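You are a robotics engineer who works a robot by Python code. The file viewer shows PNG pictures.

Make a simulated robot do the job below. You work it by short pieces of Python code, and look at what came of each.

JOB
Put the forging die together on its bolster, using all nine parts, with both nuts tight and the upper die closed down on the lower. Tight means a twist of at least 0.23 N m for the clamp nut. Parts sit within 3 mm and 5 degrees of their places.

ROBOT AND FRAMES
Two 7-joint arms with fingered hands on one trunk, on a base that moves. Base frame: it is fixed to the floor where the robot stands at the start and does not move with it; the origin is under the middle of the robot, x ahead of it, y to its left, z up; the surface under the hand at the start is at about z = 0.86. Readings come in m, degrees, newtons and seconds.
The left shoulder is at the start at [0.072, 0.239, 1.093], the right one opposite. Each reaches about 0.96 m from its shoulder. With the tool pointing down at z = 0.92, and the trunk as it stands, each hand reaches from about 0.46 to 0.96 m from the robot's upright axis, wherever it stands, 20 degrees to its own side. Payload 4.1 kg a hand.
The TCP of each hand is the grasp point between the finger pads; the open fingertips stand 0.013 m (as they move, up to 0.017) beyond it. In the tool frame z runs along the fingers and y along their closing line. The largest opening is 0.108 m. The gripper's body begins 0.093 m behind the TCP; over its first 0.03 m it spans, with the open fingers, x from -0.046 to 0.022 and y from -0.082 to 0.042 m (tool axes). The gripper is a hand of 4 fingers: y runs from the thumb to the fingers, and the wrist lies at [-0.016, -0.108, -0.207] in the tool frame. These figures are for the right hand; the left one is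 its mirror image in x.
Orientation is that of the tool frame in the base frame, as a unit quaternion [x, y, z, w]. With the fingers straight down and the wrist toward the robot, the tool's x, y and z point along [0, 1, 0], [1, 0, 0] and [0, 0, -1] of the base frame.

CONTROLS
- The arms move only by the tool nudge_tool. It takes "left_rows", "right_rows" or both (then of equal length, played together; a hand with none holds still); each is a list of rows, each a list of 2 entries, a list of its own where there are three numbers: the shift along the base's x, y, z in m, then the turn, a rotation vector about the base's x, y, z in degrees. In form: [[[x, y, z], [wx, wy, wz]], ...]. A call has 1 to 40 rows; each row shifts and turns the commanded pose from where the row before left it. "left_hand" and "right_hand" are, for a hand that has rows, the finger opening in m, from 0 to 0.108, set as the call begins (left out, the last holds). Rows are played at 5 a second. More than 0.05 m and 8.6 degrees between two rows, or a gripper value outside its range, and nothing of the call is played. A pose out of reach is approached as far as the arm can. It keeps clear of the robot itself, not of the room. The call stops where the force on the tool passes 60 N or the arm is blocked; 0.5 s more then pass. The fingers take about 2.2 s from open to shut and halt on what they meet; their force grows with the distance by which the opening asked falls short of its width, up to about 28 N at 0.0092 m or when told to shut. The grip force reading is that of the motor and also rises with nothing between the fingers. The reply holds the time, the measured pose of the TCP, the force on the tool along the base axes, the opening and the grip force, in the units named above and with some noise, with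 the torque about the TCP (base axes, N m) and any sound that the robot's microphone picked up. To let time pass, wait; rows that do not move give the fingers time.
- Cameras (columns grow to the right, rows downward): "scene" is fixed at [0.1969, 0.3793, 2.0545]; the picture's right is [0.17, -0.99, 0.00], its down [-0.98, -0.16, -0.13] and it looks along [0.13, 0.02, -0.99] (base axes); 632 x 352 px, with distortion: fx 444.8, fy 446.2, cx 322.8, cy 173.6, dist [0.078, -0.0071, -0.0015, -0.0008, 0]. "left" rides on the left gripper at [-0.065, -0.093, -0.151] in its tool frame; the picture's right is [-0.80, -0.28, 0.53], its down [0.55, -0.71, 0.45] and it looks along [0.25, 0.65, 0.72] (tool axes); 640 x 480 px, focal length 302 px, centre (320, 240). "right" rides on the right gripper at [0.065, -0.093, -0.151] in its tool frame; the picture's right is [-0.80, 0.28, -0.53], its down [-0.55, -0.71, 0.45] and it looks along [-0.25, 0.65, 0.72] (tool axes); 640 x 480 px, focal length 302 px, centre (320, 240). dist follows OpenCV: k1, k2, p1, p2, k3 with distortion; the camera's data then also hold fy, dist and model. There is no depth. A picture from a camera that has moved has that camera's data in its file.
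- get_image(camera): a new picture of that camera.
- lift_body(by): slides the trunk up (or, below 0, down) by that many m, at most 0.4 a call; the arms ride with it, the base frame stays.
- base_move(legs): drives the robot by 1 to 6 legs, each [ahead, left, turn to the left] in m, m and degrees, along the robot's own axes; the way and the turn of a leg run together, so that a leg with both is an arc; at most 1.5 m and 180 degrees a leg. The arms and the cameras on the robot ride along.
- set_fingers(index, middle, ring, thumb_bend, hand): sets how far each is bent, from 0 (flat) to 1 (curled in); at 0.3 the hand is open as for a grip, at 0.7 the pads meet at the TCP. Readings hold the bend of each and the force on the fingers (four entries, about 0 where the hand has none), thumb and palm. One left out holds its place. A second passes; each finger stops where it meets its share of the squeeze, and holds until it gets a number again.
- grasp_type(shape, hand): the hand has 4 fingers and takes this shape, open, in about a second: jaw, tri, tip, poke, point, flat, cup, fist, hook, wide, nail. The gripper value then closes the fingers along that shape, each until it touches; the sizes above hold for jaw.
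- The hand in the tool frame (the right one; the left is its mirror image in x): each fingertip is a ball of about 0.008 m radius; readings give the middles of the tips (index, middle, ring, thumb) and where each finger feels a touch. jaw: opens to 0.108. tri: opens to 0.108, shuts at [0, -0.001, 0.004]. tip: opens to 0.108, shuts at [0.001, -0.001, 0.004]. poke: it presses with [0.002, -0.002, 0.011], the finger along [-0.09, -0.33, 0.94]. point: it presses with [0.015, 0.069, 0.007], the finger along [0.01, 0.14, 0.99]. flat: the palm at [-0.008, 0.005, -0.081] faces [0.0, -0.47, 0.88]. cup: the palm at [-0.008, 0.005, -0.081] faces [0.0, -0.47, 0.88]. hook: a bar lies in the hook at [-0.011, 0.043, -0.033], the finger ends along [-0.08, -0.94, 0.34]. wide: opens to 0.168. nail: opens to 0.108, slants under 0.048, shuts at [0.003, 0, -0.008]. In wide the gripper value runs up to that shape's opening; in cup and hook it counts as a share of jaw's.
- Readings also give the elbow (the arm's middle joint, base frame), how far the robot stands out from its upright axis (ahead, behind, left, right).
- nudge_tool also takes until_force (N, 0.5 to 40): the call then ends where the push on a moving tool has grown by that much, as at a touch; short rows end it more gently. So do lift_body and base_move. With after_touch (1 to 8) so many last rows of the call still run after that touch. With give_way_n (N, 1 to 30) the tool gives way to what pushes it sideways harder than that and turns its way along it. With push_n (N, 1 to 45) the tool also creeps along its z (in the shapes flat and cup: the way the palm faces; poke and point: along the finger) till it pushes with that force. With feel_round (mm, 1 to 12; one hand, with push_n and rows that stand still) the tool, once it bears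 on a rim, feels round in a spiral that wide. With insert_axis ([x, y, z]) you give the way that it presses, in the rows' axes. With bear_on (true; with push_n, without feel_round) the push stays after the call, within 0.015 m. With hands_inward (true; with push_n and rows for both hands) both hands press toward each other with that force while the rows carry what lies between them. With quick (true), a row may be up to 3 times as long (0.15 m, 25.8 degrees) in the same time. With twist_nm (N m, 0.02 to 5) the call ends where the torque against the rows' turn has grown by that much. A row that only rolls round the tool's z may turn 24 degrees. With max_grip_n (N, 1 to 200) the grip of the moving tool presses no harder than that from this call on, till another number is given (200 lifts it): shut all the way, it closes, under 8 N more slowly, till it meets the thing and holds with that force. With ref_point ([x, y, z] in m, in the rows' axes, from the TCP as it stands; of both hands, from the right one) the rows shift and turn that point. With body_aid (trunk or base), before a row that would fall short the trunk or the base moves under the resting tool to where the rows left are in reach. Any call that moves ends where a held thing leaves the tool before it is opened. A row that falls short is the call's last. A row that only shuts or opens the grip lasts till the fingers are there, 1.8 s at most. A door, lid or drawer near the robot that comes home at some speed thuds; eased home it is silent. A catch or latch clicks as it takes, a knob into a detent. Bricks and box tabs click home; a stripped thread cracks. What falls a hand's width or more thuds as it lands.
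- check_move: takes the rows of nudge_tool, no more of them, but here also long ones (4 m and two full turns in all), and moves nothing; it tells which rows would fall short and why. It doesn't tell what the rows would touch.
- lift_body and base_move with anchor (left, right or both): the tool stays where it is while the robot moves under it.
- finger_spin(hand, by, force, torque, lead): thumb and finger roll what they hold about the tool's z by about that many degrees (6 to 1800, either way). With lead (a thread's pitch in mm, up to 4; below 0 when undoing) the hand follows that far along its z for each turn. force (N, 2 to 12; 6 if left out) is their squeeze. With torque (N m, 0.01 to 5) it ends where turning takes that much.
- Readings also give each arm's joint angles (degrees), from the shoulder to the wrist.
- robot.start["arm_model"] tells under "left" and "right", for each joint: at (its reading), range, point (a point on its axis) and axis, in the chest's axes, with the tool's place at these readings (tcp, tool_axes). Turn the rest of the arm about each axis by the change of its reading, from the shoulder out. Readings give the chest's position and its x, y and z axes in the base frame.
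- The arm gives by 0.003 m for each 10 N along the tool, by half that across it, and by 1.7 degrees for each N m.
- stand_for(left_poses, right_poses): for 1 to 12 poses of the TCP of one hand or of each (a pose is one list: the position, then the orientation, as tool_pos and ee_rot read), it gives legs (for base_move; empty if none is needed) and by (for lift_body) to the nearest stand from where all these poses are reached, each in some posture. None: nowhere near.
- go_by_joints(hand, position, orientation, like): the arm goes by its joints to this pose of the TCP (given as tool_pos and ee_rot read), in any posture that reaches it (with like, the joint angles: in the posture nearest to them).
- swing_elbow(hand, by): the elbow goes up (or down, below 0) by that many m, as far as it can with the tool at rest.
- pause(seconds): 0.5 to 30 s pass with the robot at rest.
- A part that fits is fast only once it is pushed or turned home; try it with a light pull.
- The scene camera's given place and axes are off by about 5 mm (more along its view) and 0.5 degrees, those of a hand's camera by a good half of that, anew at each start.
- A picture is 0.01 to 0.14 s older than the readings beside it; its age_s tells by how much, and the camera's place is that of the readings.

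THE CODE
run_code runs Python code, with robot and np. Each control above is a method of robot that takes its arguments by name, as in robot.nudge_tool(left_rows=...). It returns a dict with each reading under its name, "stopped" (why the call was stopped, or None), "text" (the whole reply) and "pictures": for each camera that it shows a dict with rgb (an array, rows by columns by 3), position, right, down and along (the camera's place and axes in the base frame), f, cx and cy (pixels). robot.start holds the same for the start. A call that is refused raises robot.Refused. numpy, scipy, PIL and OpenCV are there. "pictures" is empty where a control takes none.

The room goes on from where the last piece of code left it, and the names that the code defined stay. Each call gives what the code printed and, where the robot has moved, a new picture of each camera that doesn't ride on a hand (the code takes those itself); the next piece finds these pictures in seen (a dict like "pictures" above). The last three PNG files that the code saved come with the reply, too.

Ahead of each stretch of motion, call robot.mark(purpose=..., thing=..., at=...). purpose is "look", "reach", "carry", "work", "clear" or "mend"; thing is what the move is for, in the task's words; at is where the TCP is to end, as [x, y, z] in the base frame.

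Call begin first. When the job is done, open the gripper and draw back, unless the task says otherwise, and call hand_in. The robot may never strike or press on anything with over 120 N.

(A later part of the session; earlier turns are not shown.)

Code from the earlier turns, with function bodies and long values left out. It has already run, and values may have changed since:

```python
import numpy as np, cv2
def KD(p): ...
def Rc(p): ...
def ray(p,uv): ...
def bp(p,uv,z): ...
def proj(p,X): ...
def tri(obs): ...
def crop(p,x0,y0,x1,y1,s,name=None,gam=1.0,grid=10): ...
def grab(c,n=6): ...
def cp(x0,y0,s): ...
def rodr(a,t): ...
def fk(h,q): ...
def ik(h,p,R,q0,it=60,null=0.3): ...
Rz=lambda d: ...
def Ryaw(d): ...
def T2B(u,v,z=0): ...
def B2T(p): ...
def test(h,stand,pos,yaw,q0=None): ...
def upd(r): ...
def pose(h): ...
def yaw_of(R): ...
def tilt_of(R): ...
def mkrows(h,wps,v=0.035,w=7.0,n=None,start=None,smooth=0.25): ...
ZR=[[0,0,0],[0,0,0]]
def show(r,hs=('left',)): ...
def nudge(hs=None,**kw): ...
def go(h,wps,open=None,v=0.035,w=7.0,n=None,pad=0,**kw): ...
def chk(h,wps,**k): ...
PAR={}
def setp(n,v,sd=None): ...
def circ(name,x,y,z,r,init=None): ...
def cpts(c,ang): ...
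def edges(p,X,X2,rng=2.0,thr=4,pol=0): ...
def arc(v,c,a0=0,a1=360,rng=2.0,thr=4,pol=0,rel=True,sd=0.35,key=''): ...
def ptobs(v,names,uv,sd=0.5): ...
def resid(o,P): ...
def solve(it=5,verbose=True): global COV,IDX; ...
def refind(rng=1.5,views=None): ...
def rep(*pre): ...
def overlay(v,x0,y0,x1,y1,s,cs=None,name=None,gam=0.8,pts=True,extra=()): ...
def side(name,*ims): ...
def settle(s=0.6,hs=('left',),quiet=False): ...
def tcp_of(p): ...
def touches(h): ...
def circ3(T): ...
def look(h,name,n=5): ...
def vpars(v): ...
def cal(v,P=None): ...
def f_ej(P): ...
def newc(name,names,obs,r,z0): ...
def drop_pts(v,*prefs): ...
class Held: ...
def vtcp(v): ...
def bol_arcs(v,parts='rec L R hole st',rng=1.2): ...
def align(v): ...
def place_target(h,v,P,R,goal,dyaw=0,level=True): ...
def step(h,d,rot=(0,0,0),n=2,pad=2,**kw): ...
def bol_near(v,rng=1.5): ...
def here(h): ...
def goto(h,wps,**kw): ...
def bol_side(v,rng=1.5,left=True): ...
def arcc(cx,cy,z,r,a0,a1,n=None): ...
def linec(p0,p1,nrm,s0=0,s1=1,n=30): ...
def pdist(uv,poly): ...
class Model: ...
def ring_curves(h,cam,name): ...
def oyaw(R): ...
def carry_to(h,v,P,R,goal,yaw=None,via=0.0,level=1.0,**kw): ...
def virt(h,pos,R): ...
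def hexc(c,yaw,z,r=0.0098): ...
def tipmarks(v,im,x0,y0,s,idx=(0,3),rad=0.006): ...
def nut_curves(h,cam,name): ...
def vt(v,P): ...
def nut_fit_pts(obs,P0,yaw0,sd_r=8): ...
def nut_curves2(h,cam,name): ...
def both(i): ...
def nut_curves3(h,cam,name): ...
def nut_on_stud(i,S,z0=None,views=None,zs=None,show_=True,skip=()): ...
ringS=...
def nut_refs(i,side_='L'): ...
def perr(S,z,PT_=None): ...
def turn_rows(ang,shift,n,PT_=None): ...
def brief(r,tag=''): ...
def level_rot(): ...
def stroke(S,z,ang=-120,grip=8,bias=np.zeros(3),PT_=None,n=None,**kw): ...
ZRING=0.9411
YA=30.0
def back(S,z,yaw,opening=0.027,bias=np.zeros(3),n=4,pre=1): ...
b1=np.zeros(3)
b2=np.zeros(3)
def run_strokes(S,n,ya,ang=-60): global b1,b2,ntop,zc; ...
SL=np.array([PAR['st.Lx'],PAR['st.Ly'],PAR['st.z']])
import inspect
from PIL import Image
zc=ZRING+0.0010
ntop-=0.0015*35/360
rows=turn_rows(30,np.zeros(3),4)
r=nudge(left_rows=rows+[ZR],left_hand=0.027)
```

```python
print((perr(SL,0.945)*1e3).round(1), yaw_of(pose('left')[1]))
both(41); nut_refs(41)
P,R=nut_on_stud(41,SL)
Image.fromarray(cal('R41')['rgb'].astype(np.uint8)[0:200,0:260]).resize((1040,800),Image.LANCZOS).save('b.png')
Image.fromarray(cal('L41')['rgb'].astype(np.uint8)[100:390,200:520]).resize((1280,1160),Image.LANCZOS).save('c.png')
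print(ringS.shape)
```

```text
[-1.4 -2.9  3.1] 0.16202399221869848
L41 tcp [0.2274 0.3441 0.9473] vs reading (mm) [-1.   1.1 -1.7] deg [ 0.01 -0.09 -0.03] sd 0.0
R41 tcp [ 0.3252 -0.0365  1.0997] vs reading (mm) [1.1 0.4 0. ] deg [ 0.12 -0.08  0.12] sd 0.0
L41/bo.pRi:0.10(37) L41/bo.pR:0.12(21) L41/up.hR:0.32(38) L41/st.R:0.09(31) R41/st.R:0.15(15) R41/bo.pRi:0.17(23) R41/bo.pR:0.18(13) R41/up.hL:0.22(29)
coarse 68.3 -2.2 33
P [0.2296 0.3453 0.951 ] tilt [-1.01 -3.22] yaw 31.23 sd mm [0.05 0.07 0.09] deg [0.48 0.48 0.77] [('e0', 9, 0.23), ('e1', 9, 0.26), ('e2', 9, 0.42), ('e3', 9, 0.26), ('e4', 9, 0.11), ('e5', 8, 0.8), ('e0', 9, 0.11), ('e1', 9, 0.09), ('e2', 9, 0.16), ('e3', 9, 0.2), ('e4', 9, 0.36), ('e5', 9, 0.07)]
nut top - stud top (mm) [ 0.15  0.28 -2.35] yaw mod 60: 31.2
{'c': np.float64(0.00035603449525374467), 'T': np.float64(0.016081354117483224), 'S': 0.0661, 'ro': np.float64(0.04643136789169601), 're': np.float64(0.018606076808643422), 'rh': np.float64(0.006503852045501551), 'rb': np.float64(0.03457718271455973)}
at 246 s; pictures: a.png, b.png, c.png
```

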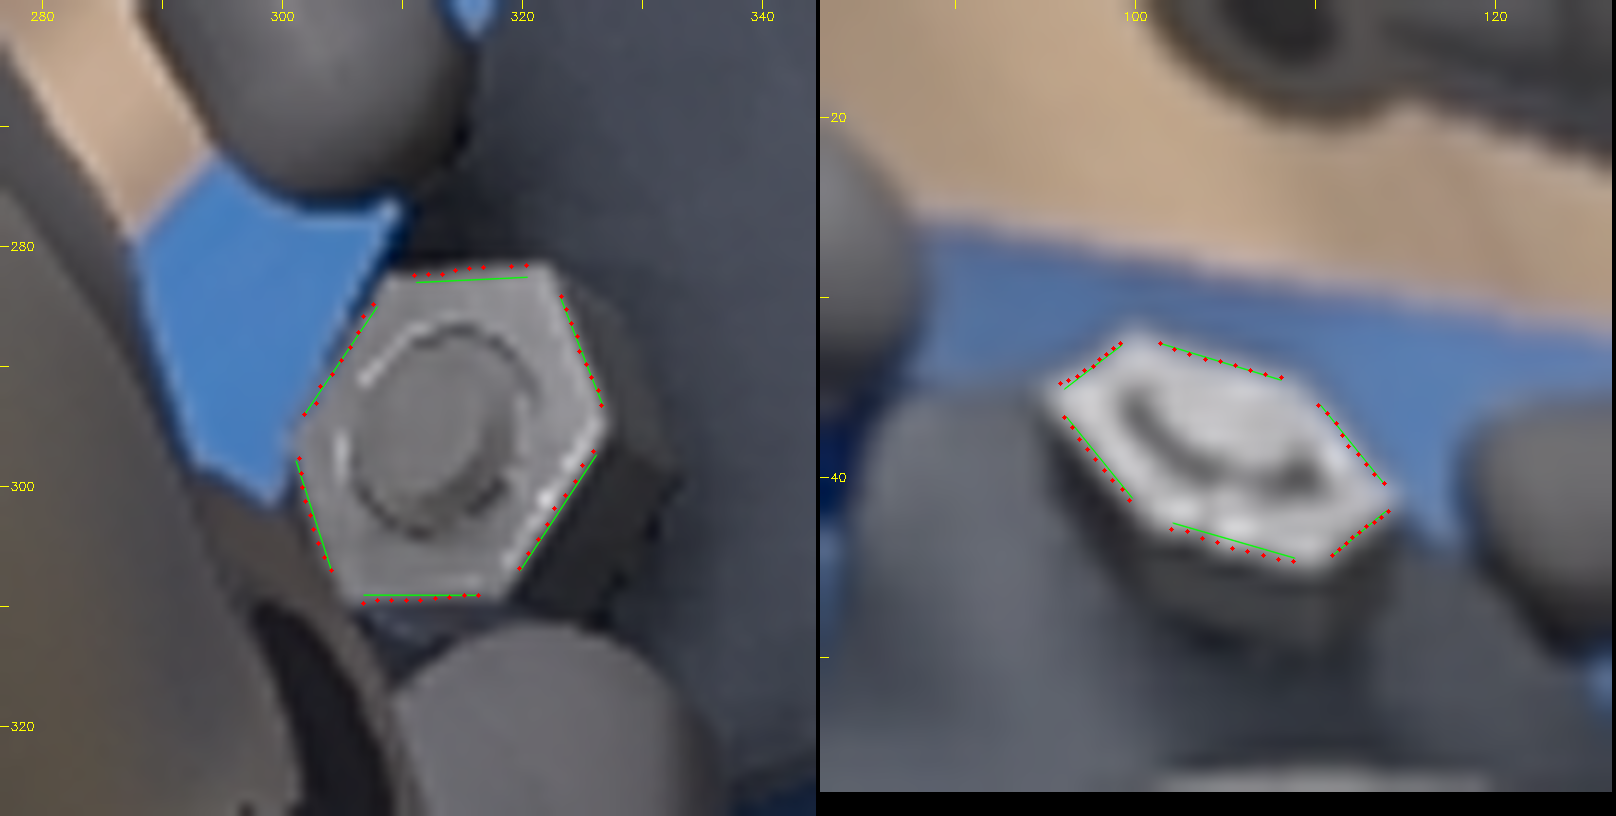

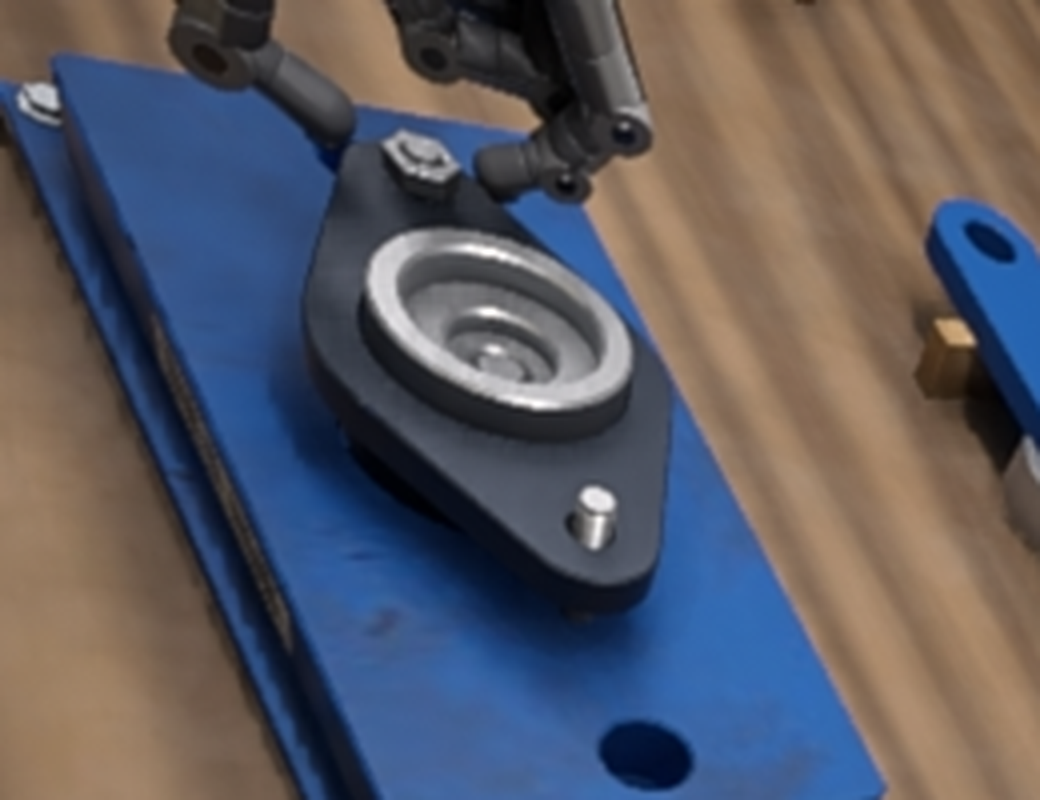

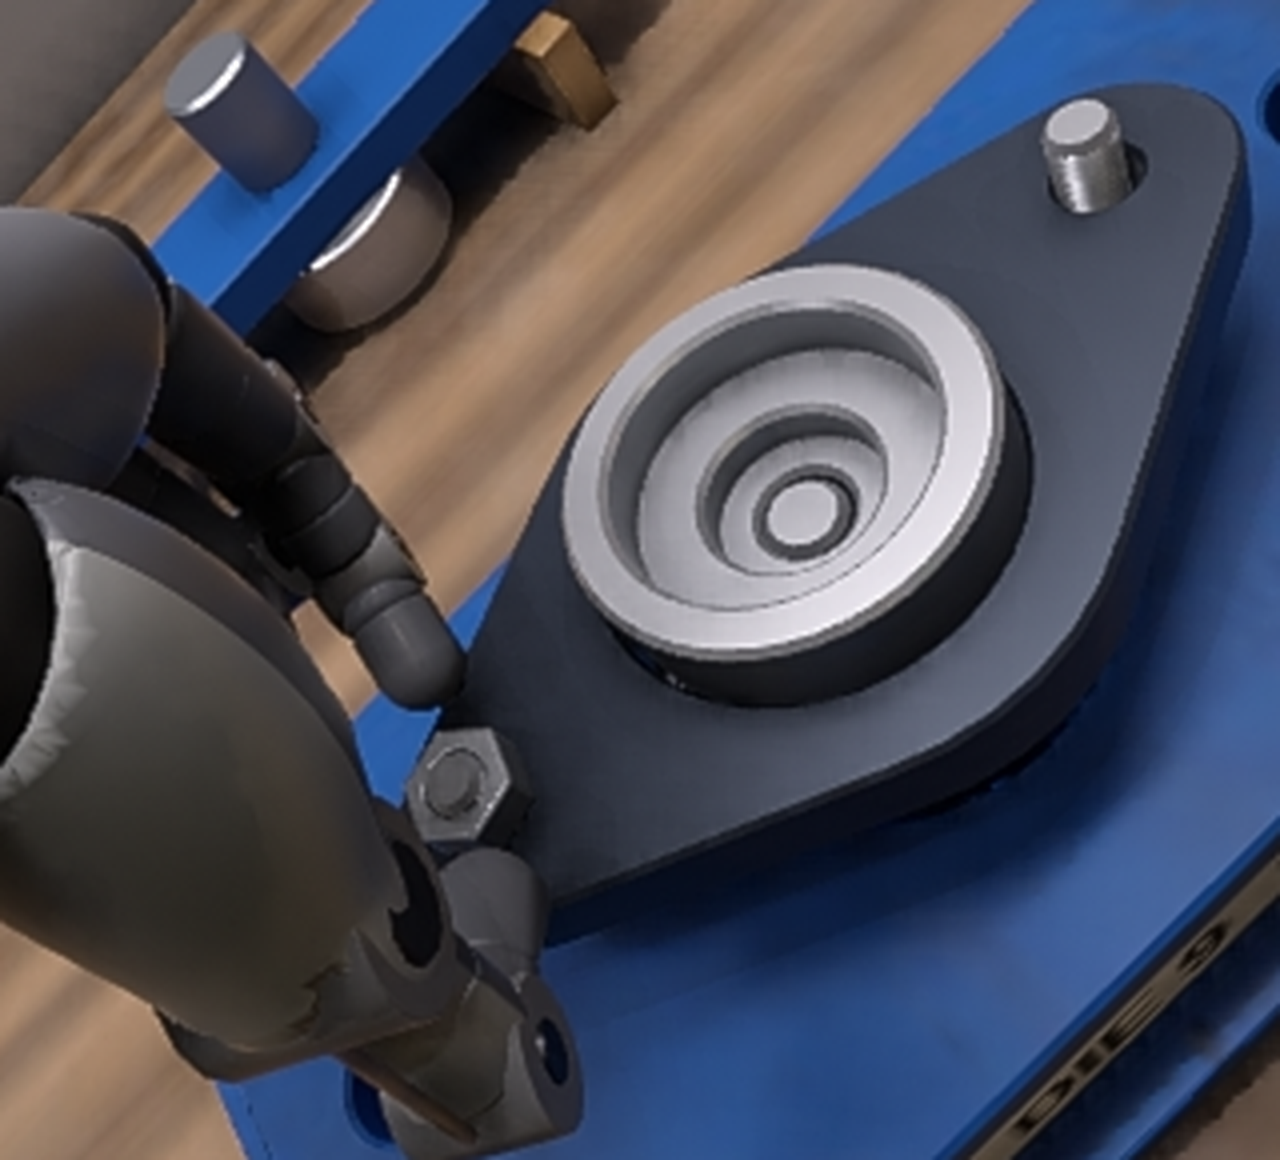

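```python
def ns_curves(h,cam,name):
    a=np.degrees(np.arctan2(cam[1],cam[0]))
    return nut_curves3(h,cam,name)+[('st',arcc(0,0,h['dz'],h['rs'],a-100,a+100,20),-1)]
def nut_rel(i,S,ntop,yaw,views=None,show_=True):
    M=Model(ns_curves,dict(af=0.0168,H=0.008,rh=0.0053,dz=S[2]-ntop,rs=0.0041),dict(af=0.0004,dz=0.002,rs=0.0001))
    vs=views or [f'L{i}',f'R{i}']; ims=[]
    for v in vs:
        M.shape['dz']=S[2]-ntop
        P,R=M.fit([v],np.array([S[0],S[1],ntop]),Rz(yaw),sd_p=(0.001,0.001,0.001),sd_r=(0.1,0.1,5),rngs=(1.3,1.0,0.8),fit_shape=True,quiet=True)
        print(v,'yaw %.1f'%(oyaw(R)%60))
        u=proj(cal(v),S).astype(int); w=34 if v[0]=='L' else 22; ims.append(M.draw(v,u[0]-w,max(0,u[1]-w),u[0]+w,u[1]+w,12 if v[0]=='L' else 18))
    if show_: side('a.png',*ims)
nut_rel(40,SL,0.9513,0.8,views=['L40'],show_=False)
nut_rel(39,SL,0.9513,4.8,show_=False)
nut_rel(41,SL,0.9513,31.2)
print({k:round(float(v),4) for k,v in PAR.items() if k[:4] in('die.',)})
def die_curves(h,cam,name):
    a=np.degrees(np.arctan2(cam[1],cam[0]))
    return [('far',arcc(0,0,-0.0005,h['ro'],a+110,a+250),-1),('near',arcc(0,0,-0.001,h['ro'],a-70,a+70),-1),('in',arcc(0,0,0,h['ri'],a-70,a+70),1)]
dieM=Model(die_curves,dict(ro=PAR['die.ro'],ri=PAR['die.rt']),dict(ro=0.001,ri=0.002))
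BO=np.array([PAR['bo.x'],PAR['bo.y'],0])
P,R=dieM.fit(['L41','R41'],BO+[0,-0.001,0.956],np.eye(3),sd_r=(0.2,0.2,0.01),fit_shape=True); print((P-BO)*1e3)
side('b.png',dieM.draw('L41',320,150,480,290,6),dieM.draw('R41',80,45,170,120,9))
```

```text
{'af': np.float64(16.9), 'H': 8.0, 'rh': 5.3, 'dz': np.float64(2.23), 'rs': np.float64(4.07)}
L40 yaw 0.8
{'af': np.float64(16.76), 'H': 8.0, 'rh': 5.3, 'dz': np.float64(2.25), 'rs': np.float64(4.18)}
L39 yaw 3.9
{'af': np.float64(16.94), 'H': 8.0, 'rh': 5.3, 'dz': np.float64(2.74), 'rs': np.float64(4.11)}
R39 yaw 5.1
{'af': np.float64(16.99), 'H': 8.0, 'rh': 5.3, 'dz': np.float64(2.47), 'rs': np.float64(4.14)}
L41 yaw 32.0
{'af': np.float64(17.12), 'H': 8.0, 'rh': 5.3, 'dz': np.float64(2.54), 'rs': np.float64(4.09)}
R41 yaw 31.0
{'die.x': 0.5331, 'die.y': 0.6312, 'die.zt': 0.9013, 'die.rt': 0.032, 'die.ri': 0.0261, 'die.zf': 0.8692, 'die.rf': 0.0381, 'die.zh': 0.8792, 'die.rh': 0.0076, 'die.zc': 0.8998, 'die.ro': 0.0325, 'die.zfo': 0.8685, 'die.rfo': 0.0387}
P [0.2488 0.2808 0.9557] tilt [ 0.31 -0.17] yaw 0.00 sd mm [0.03 0.06 0.08] deg [0.14 0.15 0.01] [('far', 60, 0.23), ('near', 60, 0.22), ('in', 52, 0.28), ('far', 60, 0.47), ('near', 29, 0.52), ('in', 11, 0.1)]
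{'ro': np.float64(32.16), 'ri': np.float64(31.47)}
[  0.1237  -1.1366 955.6542]
at 246 s; pictures: a.png, b.png
```

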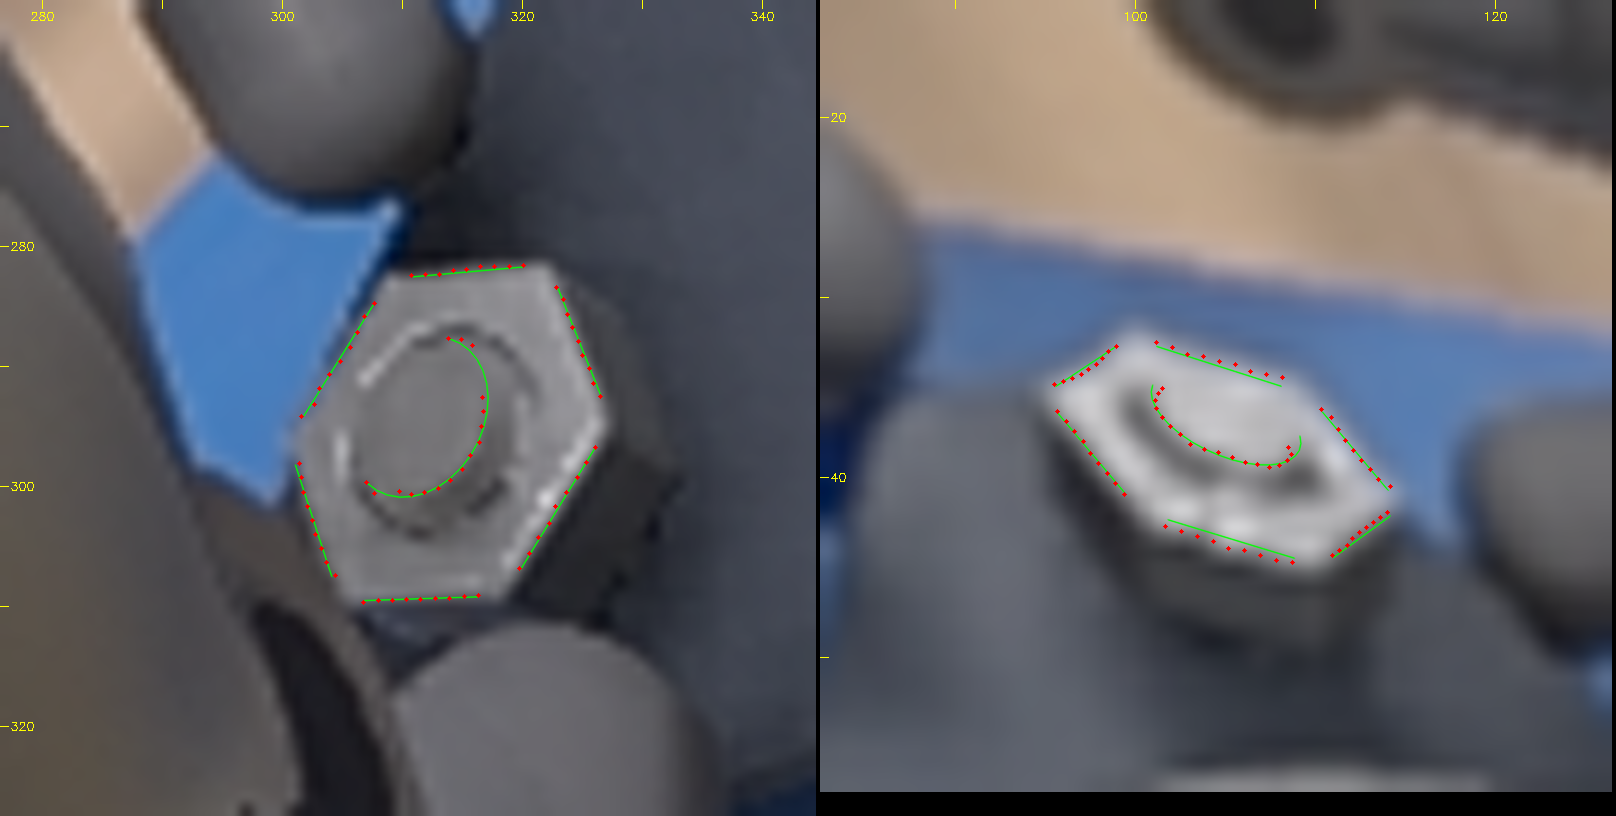

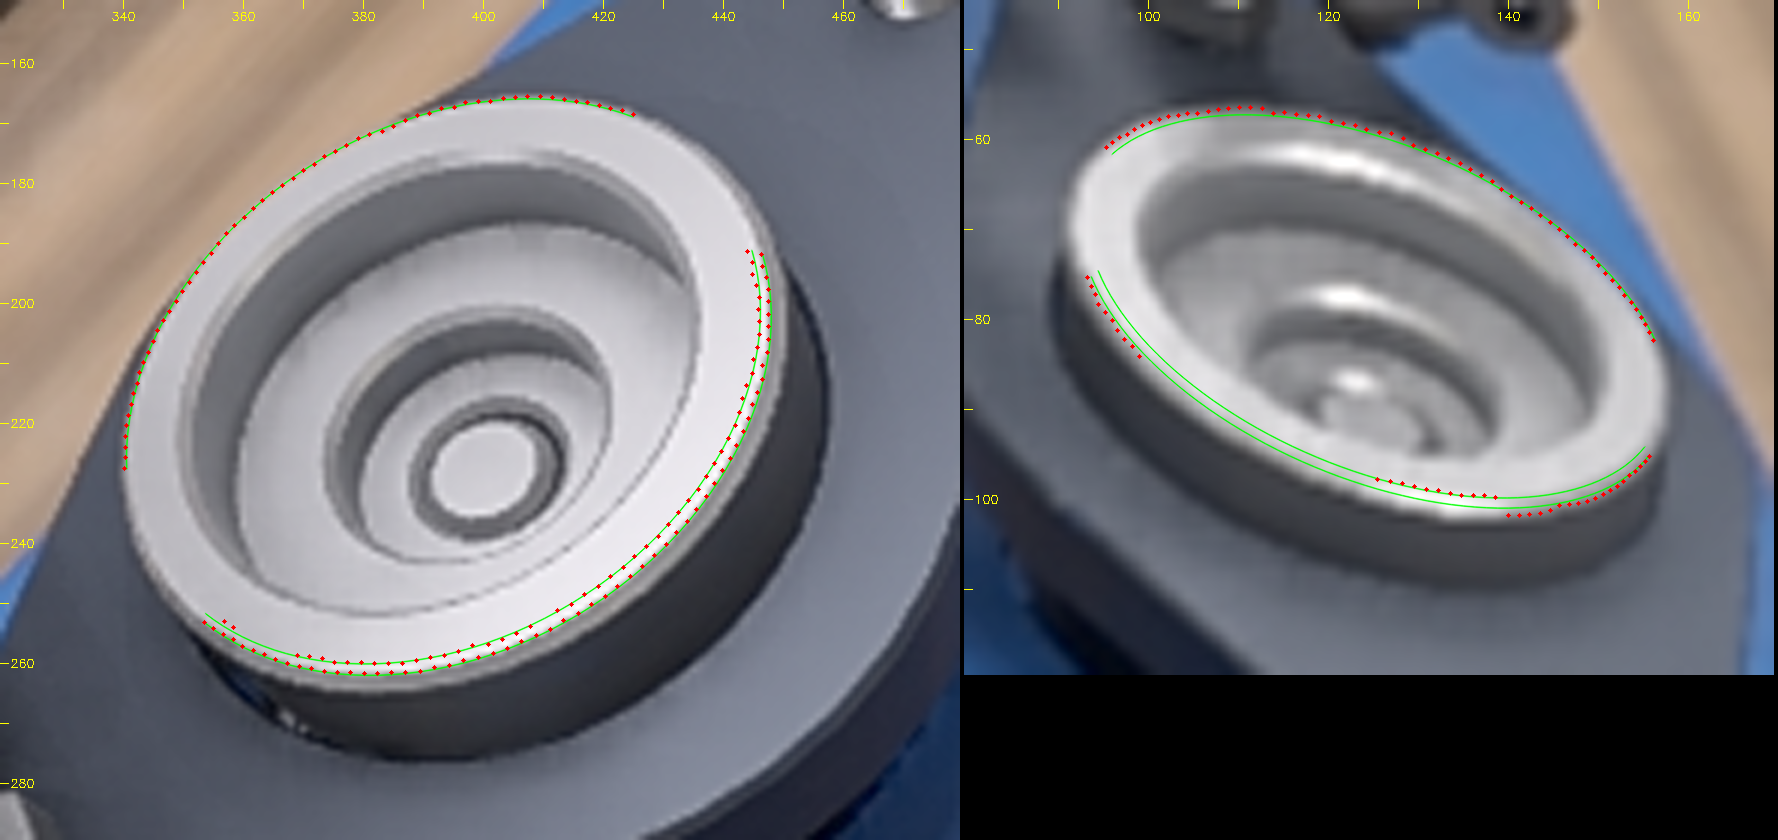

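```python
U=np.array([PAR['up.x'],PAR['up.y'],0])
for v in ['L41','R41']: print(v,proj(cal(v),U+[0,0,0.88]))
ex=[arcc(U[0],U[1],z,r,0,360,60)[0] for z,r in [(0.8705,0.0325),(0.8705,0.025),(0.895,0.0325)]]
a=overlay('L41',230,90,340,200,9,(),gam=0.6,pts=False,extra=ex)
u=proj(cal('R41'),U+[0,0,0.89]).astype(int)
b=overlay('R41',u[0]-50,u[1]-50,u[0]+50,u[1]+50,9,(),gam=0.6,pts=False,extra=ex)
side('a.png',a,b)
a=overlay('L41',230,90,340,200,9,(),gam=0.6,pts=False)
b=overlay('R41',u[0]-50,u[1]-50,u[0]+50,u[1]+50,9,(),gam=0.6,pts=False)
side('b.png',a,b)
```

```text
L41 [285.9846 155.5329]
R41 [269.4776 122.6869]
at 246 s; pictures: a.png, b.png
```

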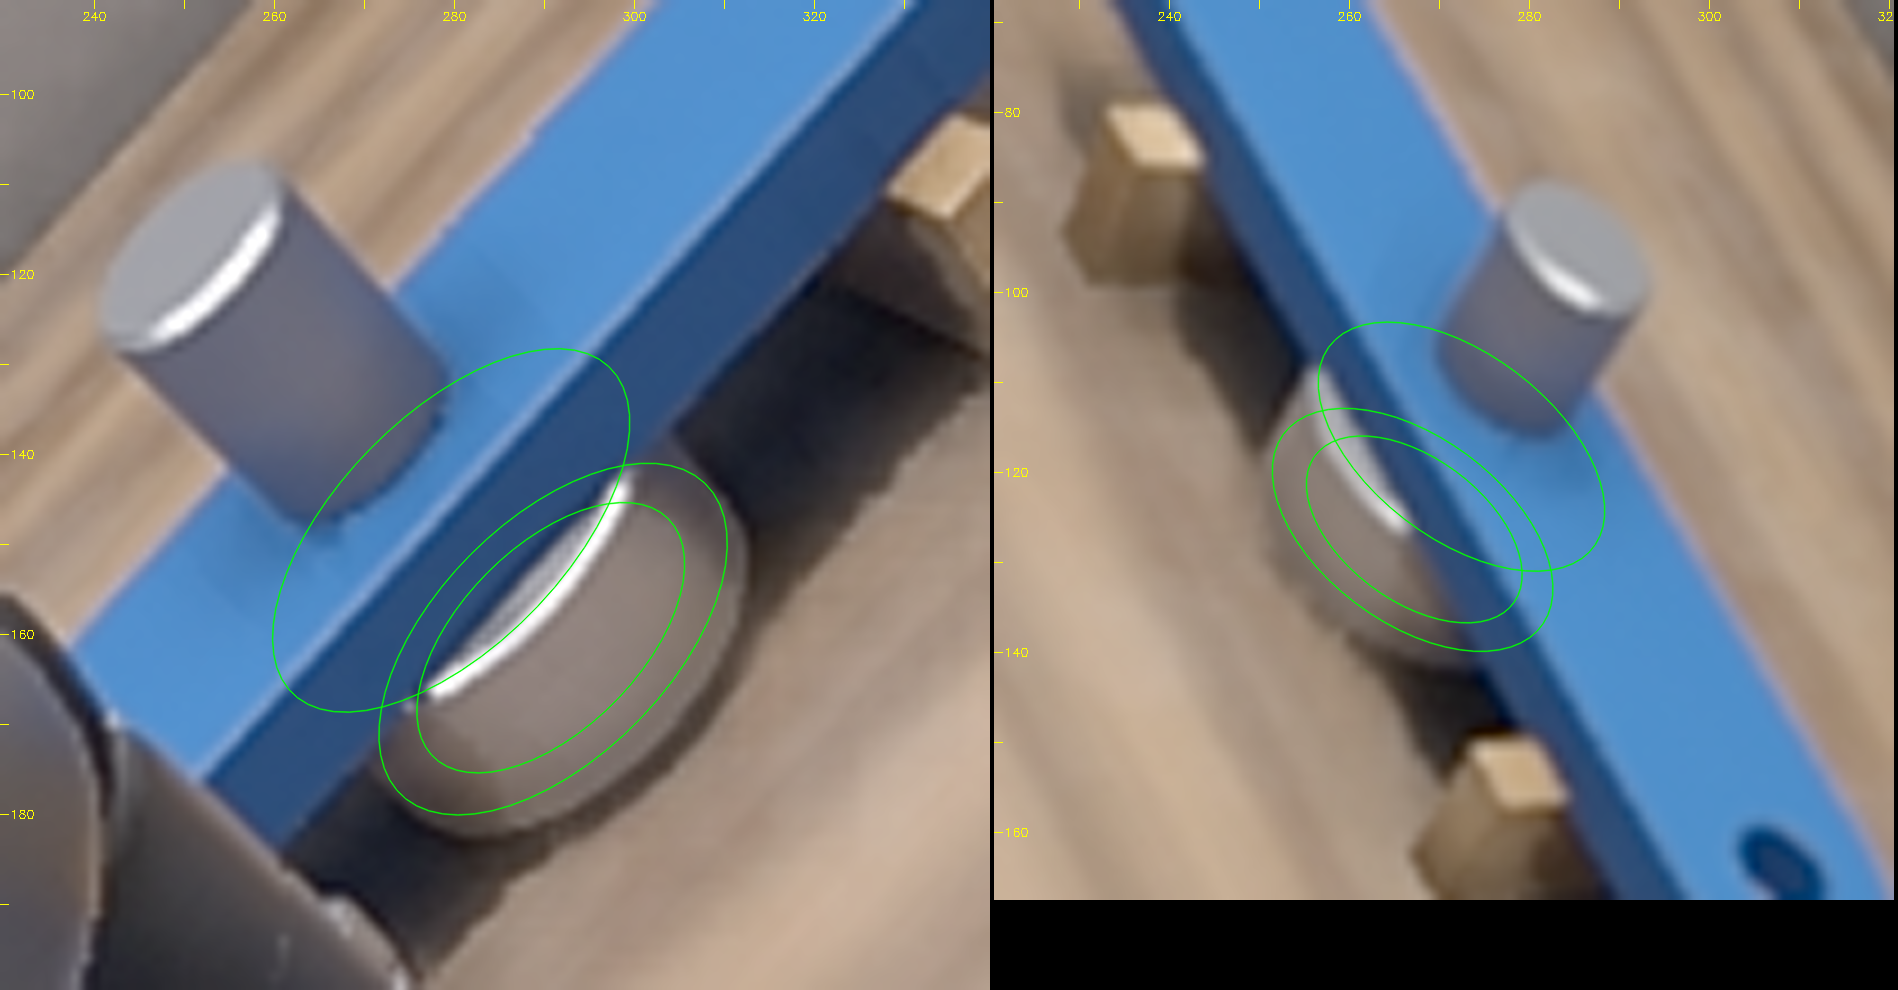

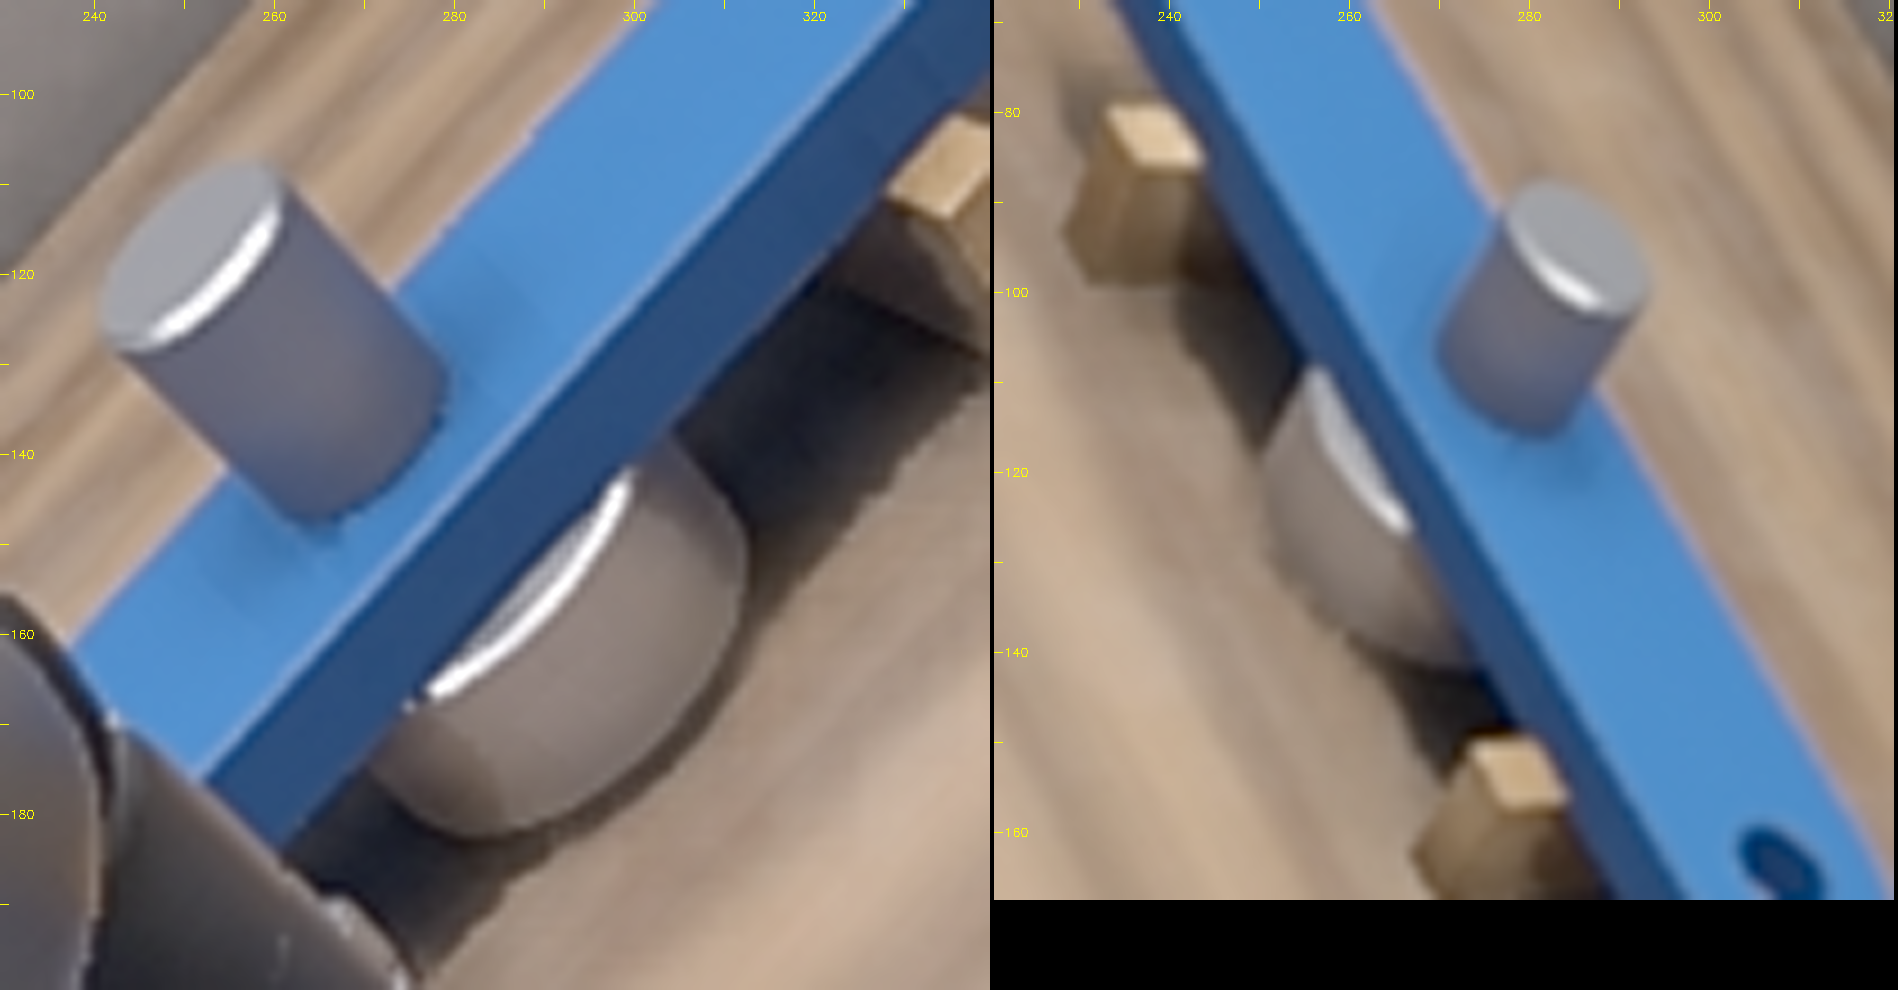

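```python
robot.mark(purpose="work",thing="first nut",at=[float(SL[0]),float(SL[1]),0.9431])
def run_strokes(S,n,ya,ang=-60,zmin=0.002,grip=8):
    global b1,b2,zc,ntop
    for k in range(n):
        r,e=stroke(S,zc,ang=ang,grip=grip,bias=b2,n=5)
        F=np.linalg.norm(r['left_wrist_force'])
        ok=r['stopped'] is None and 0.009<r['left_opening']<0.021 and F<9 and abs(r['left_moment'][2])<0.12
        if not ok: print('halted after the stroke'); return False
        b2=np.clip(b2+0.4*e*[1,1,0.5],-0.002,0.002); ntop+=0.0015*ang/360; zc=max(ntop-0.0093,ZRING+zmin)
        if k==n-1: return True
        e=back(S,zc,ya,bias=b1); b1=np.clip(b1+0.6*e*[1,1,0.5],-0.003,0.003)
ntop=SL[2]-0.0024; zc=ZRING+0.002
e=back(SL,zc+0.0005,YA,bias=b1*0.5,n=3,pre=0)
ok=run_strokes(SL,3,YA)
```

```text
Traceback (most recent call last):
  File "code89", line 14, in <module>
    e=back(SL,zc+0.0005,YA,bias=b1*0.5,n=3,pre=0)
  File "code77", line 8, in back
    r=upd(robot.nudge_tool(left_rows=[ZR]*pre+turn_rows(ang,-e-bias,n),left_hand=opening)); e=perr(S,z); print('  back err',(e*1e3).round(1),'F',r['left_wrist_force'],'yaw %.1f'%yaw_of(pose('left')[1]),r['stopped'] or ''); return e
          ~~~~~~~~~~~~~~~~^^^^^^^^^^^^^^^^^^^^^^^^^^^^^^^^^^^^^^^^^^^^^^^^^^^^^^^^^^^^^^^
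Refused: row 2 steps farther than a row can; nothing moved
at 246 s; pictures: scene
```

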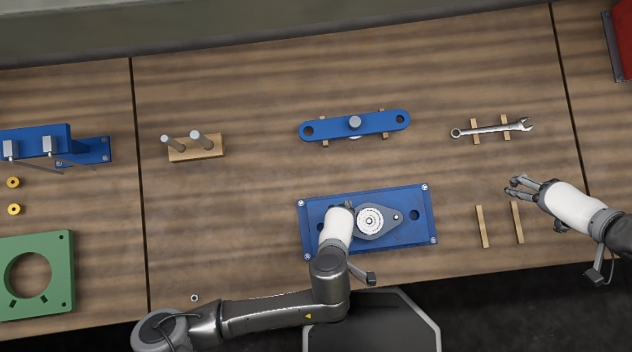

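```python
e=back(SL,zc+0.0005,YA,bias=b1*0.5,n=5,pre=0)
ok=run_strokes(SL,3,YA)
```

```text
back err [-1.4  0.5  0.1] F [0.1, 0.3, 0.6] yaw 29.8 
stroke err [ 0.2 -0.2  0.3] t 249.9 yaw -29.8 F [-1.6, 3.4, 0.1] Mz -0.01 open 0.0134 ff 5.5 7.7 [[-0.003, 0.009, -0.0082], [0.0001, -0.0085, -0.008]] 
  back err [-0.4 -1.  -1. ] F [0.4, 0.0, 0.8] yaw 29.8 
stroke err [ 0.2  0.1 -0.3] t 255.0 yaw -30.3 F [2.1, 1.4, 0.0] Mz 0.03 open 0.0122 ff 7.5 5.9 [[-0.0034, 0.0091, -0.0071], [-0.0001, -0.008, -0.0079]] 
  back err [-2.4  0.1  1.9] F [-0.1, 0.2, 0.4] yaw 30.3 
stroke err [1.5 0.6 0.6] t 259.9 yaw -29.6 F [-1.4, 3.0, -0.3] Mz 0.03 open 0.0126 ff 6.0 7.7 [[-0.0032, 0.008, -0.008], [-0.0003, -0.0092, -0.0063]]
at 260 s; pictures: scene
```

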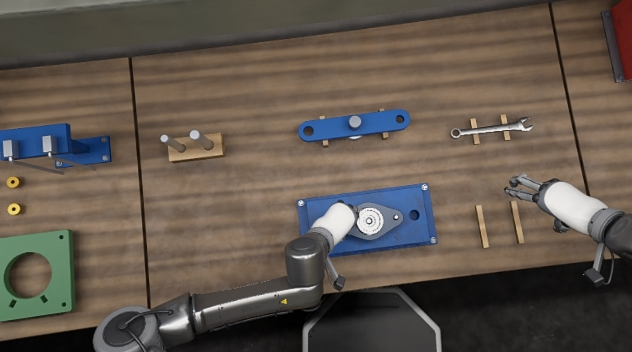

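```python
e=back(SL,zc,YA,bias=b1); b1=np.clip(b1+0.6*e*[1,1,0.5],-0.003,0.003)
both(42); nut_refs(42)
P,R=nut_on_stud(42,SL,show_=False)
nut_rel(42,SL,P[2],oyaw(R))
```

```text
back err [-2.5 -1.7 -0.6] F [0.8, -0.2, 1.0] yaw 29.7 
L42 tcp [0.225  0.3441 0.9423] vs reading (mm) [-2.2 -0.8 -0.5] deg [ 0.13 -0.07 -0.08] sd 0.0
R42 tcp [ 0.3253 -0.0368  1.0997] vs reading (mm) [1.7 0.1 1.3] deg [0.06 0.06 0.13] sd 0.0
L42/up.hR:0.24(13) L42/st.R:0.21(38) R42/st.R:0.18(15) R42/bo.pRi:0.15(23) R42/bo.pR:0.16(13) R42/up.hL:0.24(29)
coarse 63.0 -3.4 36
P [0.2297 0.3451 0.95  ] tilt [-0.12 -2.45] yaw 34.13 sd mm [0.05 0.12 0.13] deg [0.41 0.57 0.79] [('e0', 8, 0.46), ('e1', 9, 0.18), ('e2', 9, 0.28), ('e3', 9, 0.16), ('e4', 9, 0.09), ('e5', 9, 0.5), ('e0', 5, 0.27), ('e1', 9, 0.15), ('e2', 9, 0.17), ('e3', 9, 0.39), ('e4', 9, 0.28), ('e5', 9, 0.21)]
nut top - stud top (mm) [ 0.29  0.09 -3.36] yaw mod 60: 34.1
{'af': np.float64(16.92), 'H': 8.0, 'rh': 5.3, 'dz': np.float64(3.0), 'rs': np.float64(4.11)}
L42 yaw 34.9
{'af': np.float64(16.97), 'H': 8.0, 'rh': 5.3, 'dz': np.float64(3.61), 'rs': np.float64(4.07)}
R42 yaw 31.0
at 262 s; pictures: scene, a.png
```

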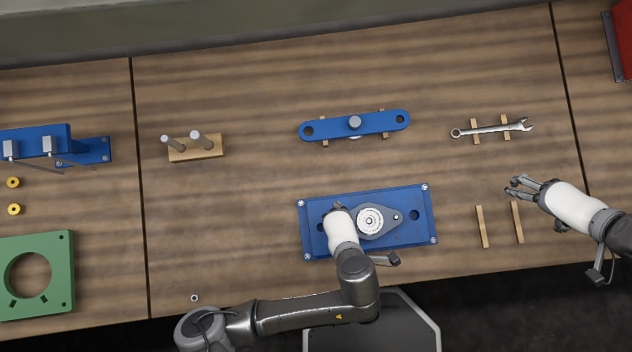

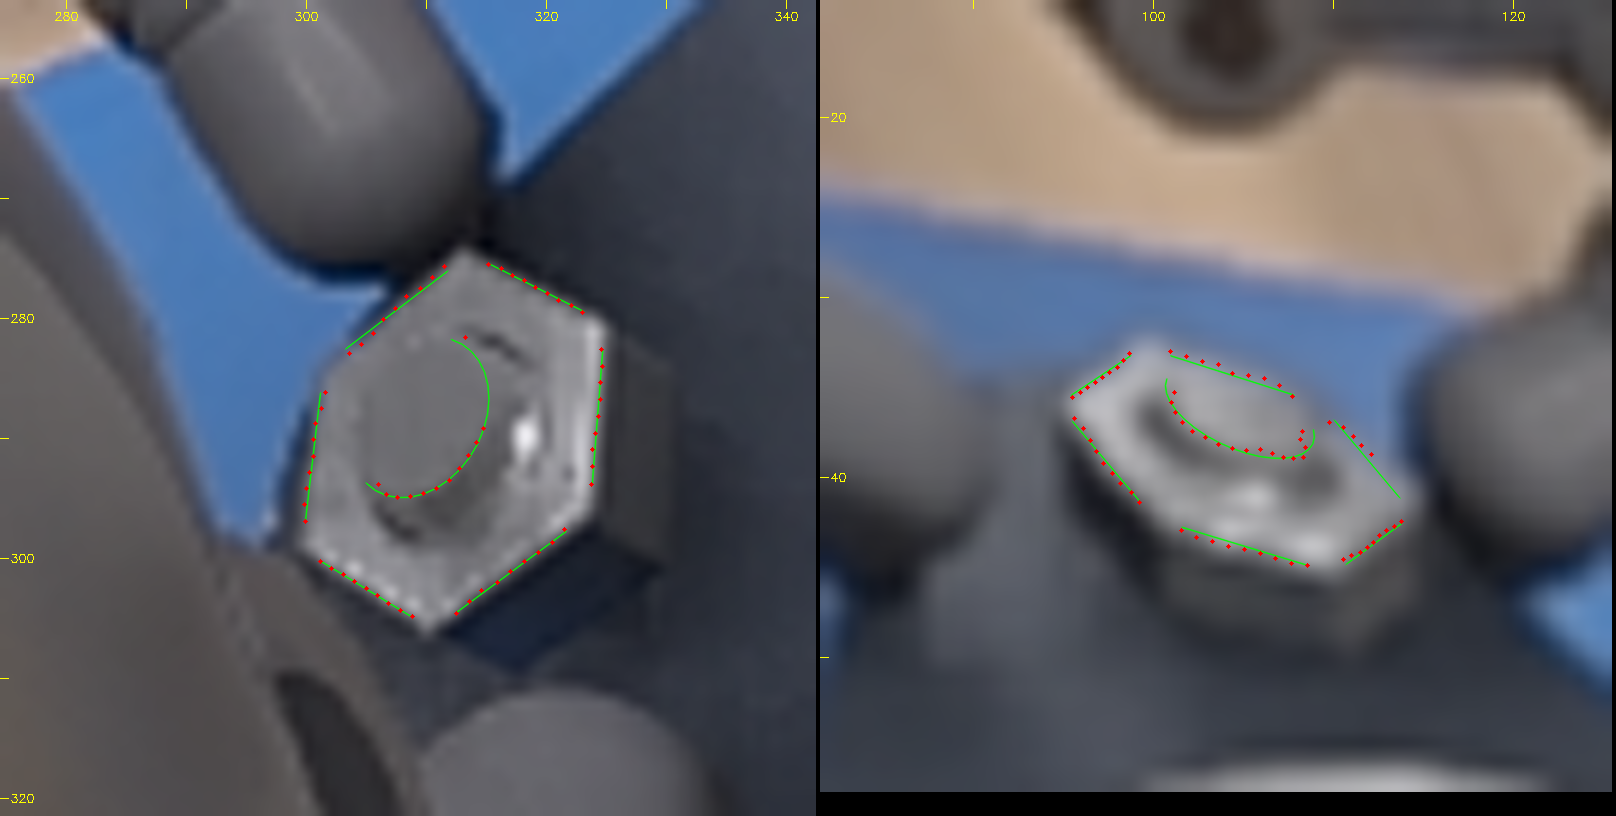

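```python
def ring_all(h,cam,nm):
    k=(h['ro']-h['re'])/h['S']; o=[]; d=0.0004
    for sx in(-1,1):
        for sy in(-1,1):
            n=np.array([sx*np.sqrt(1-k*k),sy*k,0]); o.append((f'l{sx}{sy}',linec(n*(h['ro']-d),n*(h['re']-d)+[0,sy*h['S'],0],n,0.05,0.95),0))
    o+=[('eR',arcc(0,-h['S'],0,h['re']-d,205,335),0),('eL',arcc(0,h['S'],0,h['re']-d,25,155),0),('w',arcc(0,0,0,h['ro']-d,158,202),0),('hR',arcc(0,-h['S'],0,h['rh'],150,330),1)]
    if nm=='right': return [c for c in o if c[0] in('l-1-1','l1-1','eR','w','l-11','hR')]
    return [c for c in o if c[0] in('l-1-1','l1-1','eR','w','l-11')]
ringA=Model(ring_all,dict(ringS.shape),{})
RP=np.array([PAR['bo.x'],PAR['bo.y']-0.001,ZRING]); RR=Rz(16.77)
def ring_now(i,skip=(),show_=True):
    global RP,RR
    RP,RR=ringA.fit([f'L{i}',f'R{i}'],RP,Rz(oyaw(RR)),sd_p=(0.001,0.001,0.001),sd_r=(1,1,1.5),rngs=(2,1.2,1.0),skip=skip,quiet=True,thr=3)
    print('ring centre off',((RP-BO-[0,0,ZRING])*1e3).round(2),'yaw %.2f'%oyaw(RR),'ends z-ZRING L,R',[round(float((RP+RR@[0,s*0.0661,0])[2]-ZRING)*1e3,2) for s in(1,-1)])
    if show_:
        u=proj(cal(f'L{i}'),RP).astype(int); w=proj(cal(f'R{i}'),RP).astype(int)
        side('b.png',ringA.draw(f'L{i}',u[0]-130,max(0,u[1]-120),u[0]+130,u[1]+120,4),ringA.draw(f'R{i}',w[0]-70,max(0,w[1]-70),w[0]+70,w[1]+80,6))
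ring_now(41,show_=False); ring_now(42,show_=False)
ntop=SL[2]-0.0032
ok=run_strokes(SL,3,YA)
both(43); nut_refs(43); ring_now(43)
P,R=nut_on_stud(43,SL,show_=False); nut_rel(43,SL,P[2],oyaw(R))
```

```text
ring centre off [-0.41 -0.95  0.16] yaw 17.11 ends z-ZRING L,R [0.73, -0.41]
ring centre off [-0.51 -0.96  0.45] yaw 17.22 ends z-ZRING L,R [1.39, -0.48]
stroke err [ 0.9 -0.8  0.3] t 264.2 yaw -30.3 F [-0.2, 3.7, -0.4] Mz 0.02 open 0.0135 ff 5.0 7.0 [[-0.0036, 0.0086, -0.0069], [0.0008, -0.0094, -0.0053]] 
  back err [ 0.9  1.8 -0.4] F [0.1, -0.5, 0.9] yaw 30.3 
stroke err [ 0.9  0.6 -1.2] t 269.2 yaw -29.9 F [-1.0, 0.1, 0.3] Mz 0.0 open 0.0155 ff 4.6 6.6 [[-0.0036, 0.009, -0.008], [0.0006, -0.0083, -0.0068]] 
  back err [-0.1  0.6  0.9] F [-0.9, 0.2, 0.6] yaw 29.7 
stroke err [-0.3 -0.1  1.4] t 274.1 yaw -30.2 F [2.1, 1.2, -0.4] Mz 0.02 open 0.0136 ff 5.9 5.8 [[-0.003, 0.0083, -0.0061], [0.0012, -0.0082, -0.0038]] 
L43 tcp [0.2289 0.3471 0.9442] vs reading (mm) [-1.5  1.6 -0.1] deg [-0.   -0.11  0.05] sd 0.0
R43 tcp [ 0.325  -0.0363  1.1   ] vs reading (mm) [2.4 0.  1.3] deg [ 0.1  -0.1   0.13] sd 0.0
L43/bo.pRi:0.12(24) L43/bo.pR:0.10(16) L43/up.hR:0.33(36) L43/st.R:0.12(27) R43/st.R:0.18(15) R43/bo.pRi:0.19(23) R43/bo.pR:0.19(13) R43/up.hL:0.22(29)
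ring centre off [-0.47 -1.41  0.21] yaw 17.21 ends z-ZRING L,R [0.56, -0.13]
coarse 44.1 -5.0 24
P [0.2296 0.3449 0.9482] tilt [5.56 0.94] yaw 31.99 sd mm [0.08 0.05 0.09] deg [0.71 0.49 0.92] [('e0', 8, 0.48), ('e1', 4, 0.51), ('e3', 9, 0.24), ('e4', 9, 0.18), ('e5', 9, 0.33), ('e0', 4, 1.02), ('e1', 2, 1.06), ('e2', 9, 0.23), ('e3', 9, 0.36), ('e4', 9, 0.16)]
nut top - stud top (mm) [ 0.19 -0.09 -5.15] yaw mod 60: 32.0
{'af': np.float64(16.85), 'H': 8.0, 'rh': 5.3, 'dz': np.float64(6.06), 'rs': np.float64(4.04)}
L43 yaw 33.3
{'af': np.float64(17.08), 'H': 8.0, 'rh': 5.3, 'dz': np.float64(4.43), 'rs': np.float64(3.99)}
R43 yaw 31.3
at 274 s; pictures: scene, b.png, a.png
```

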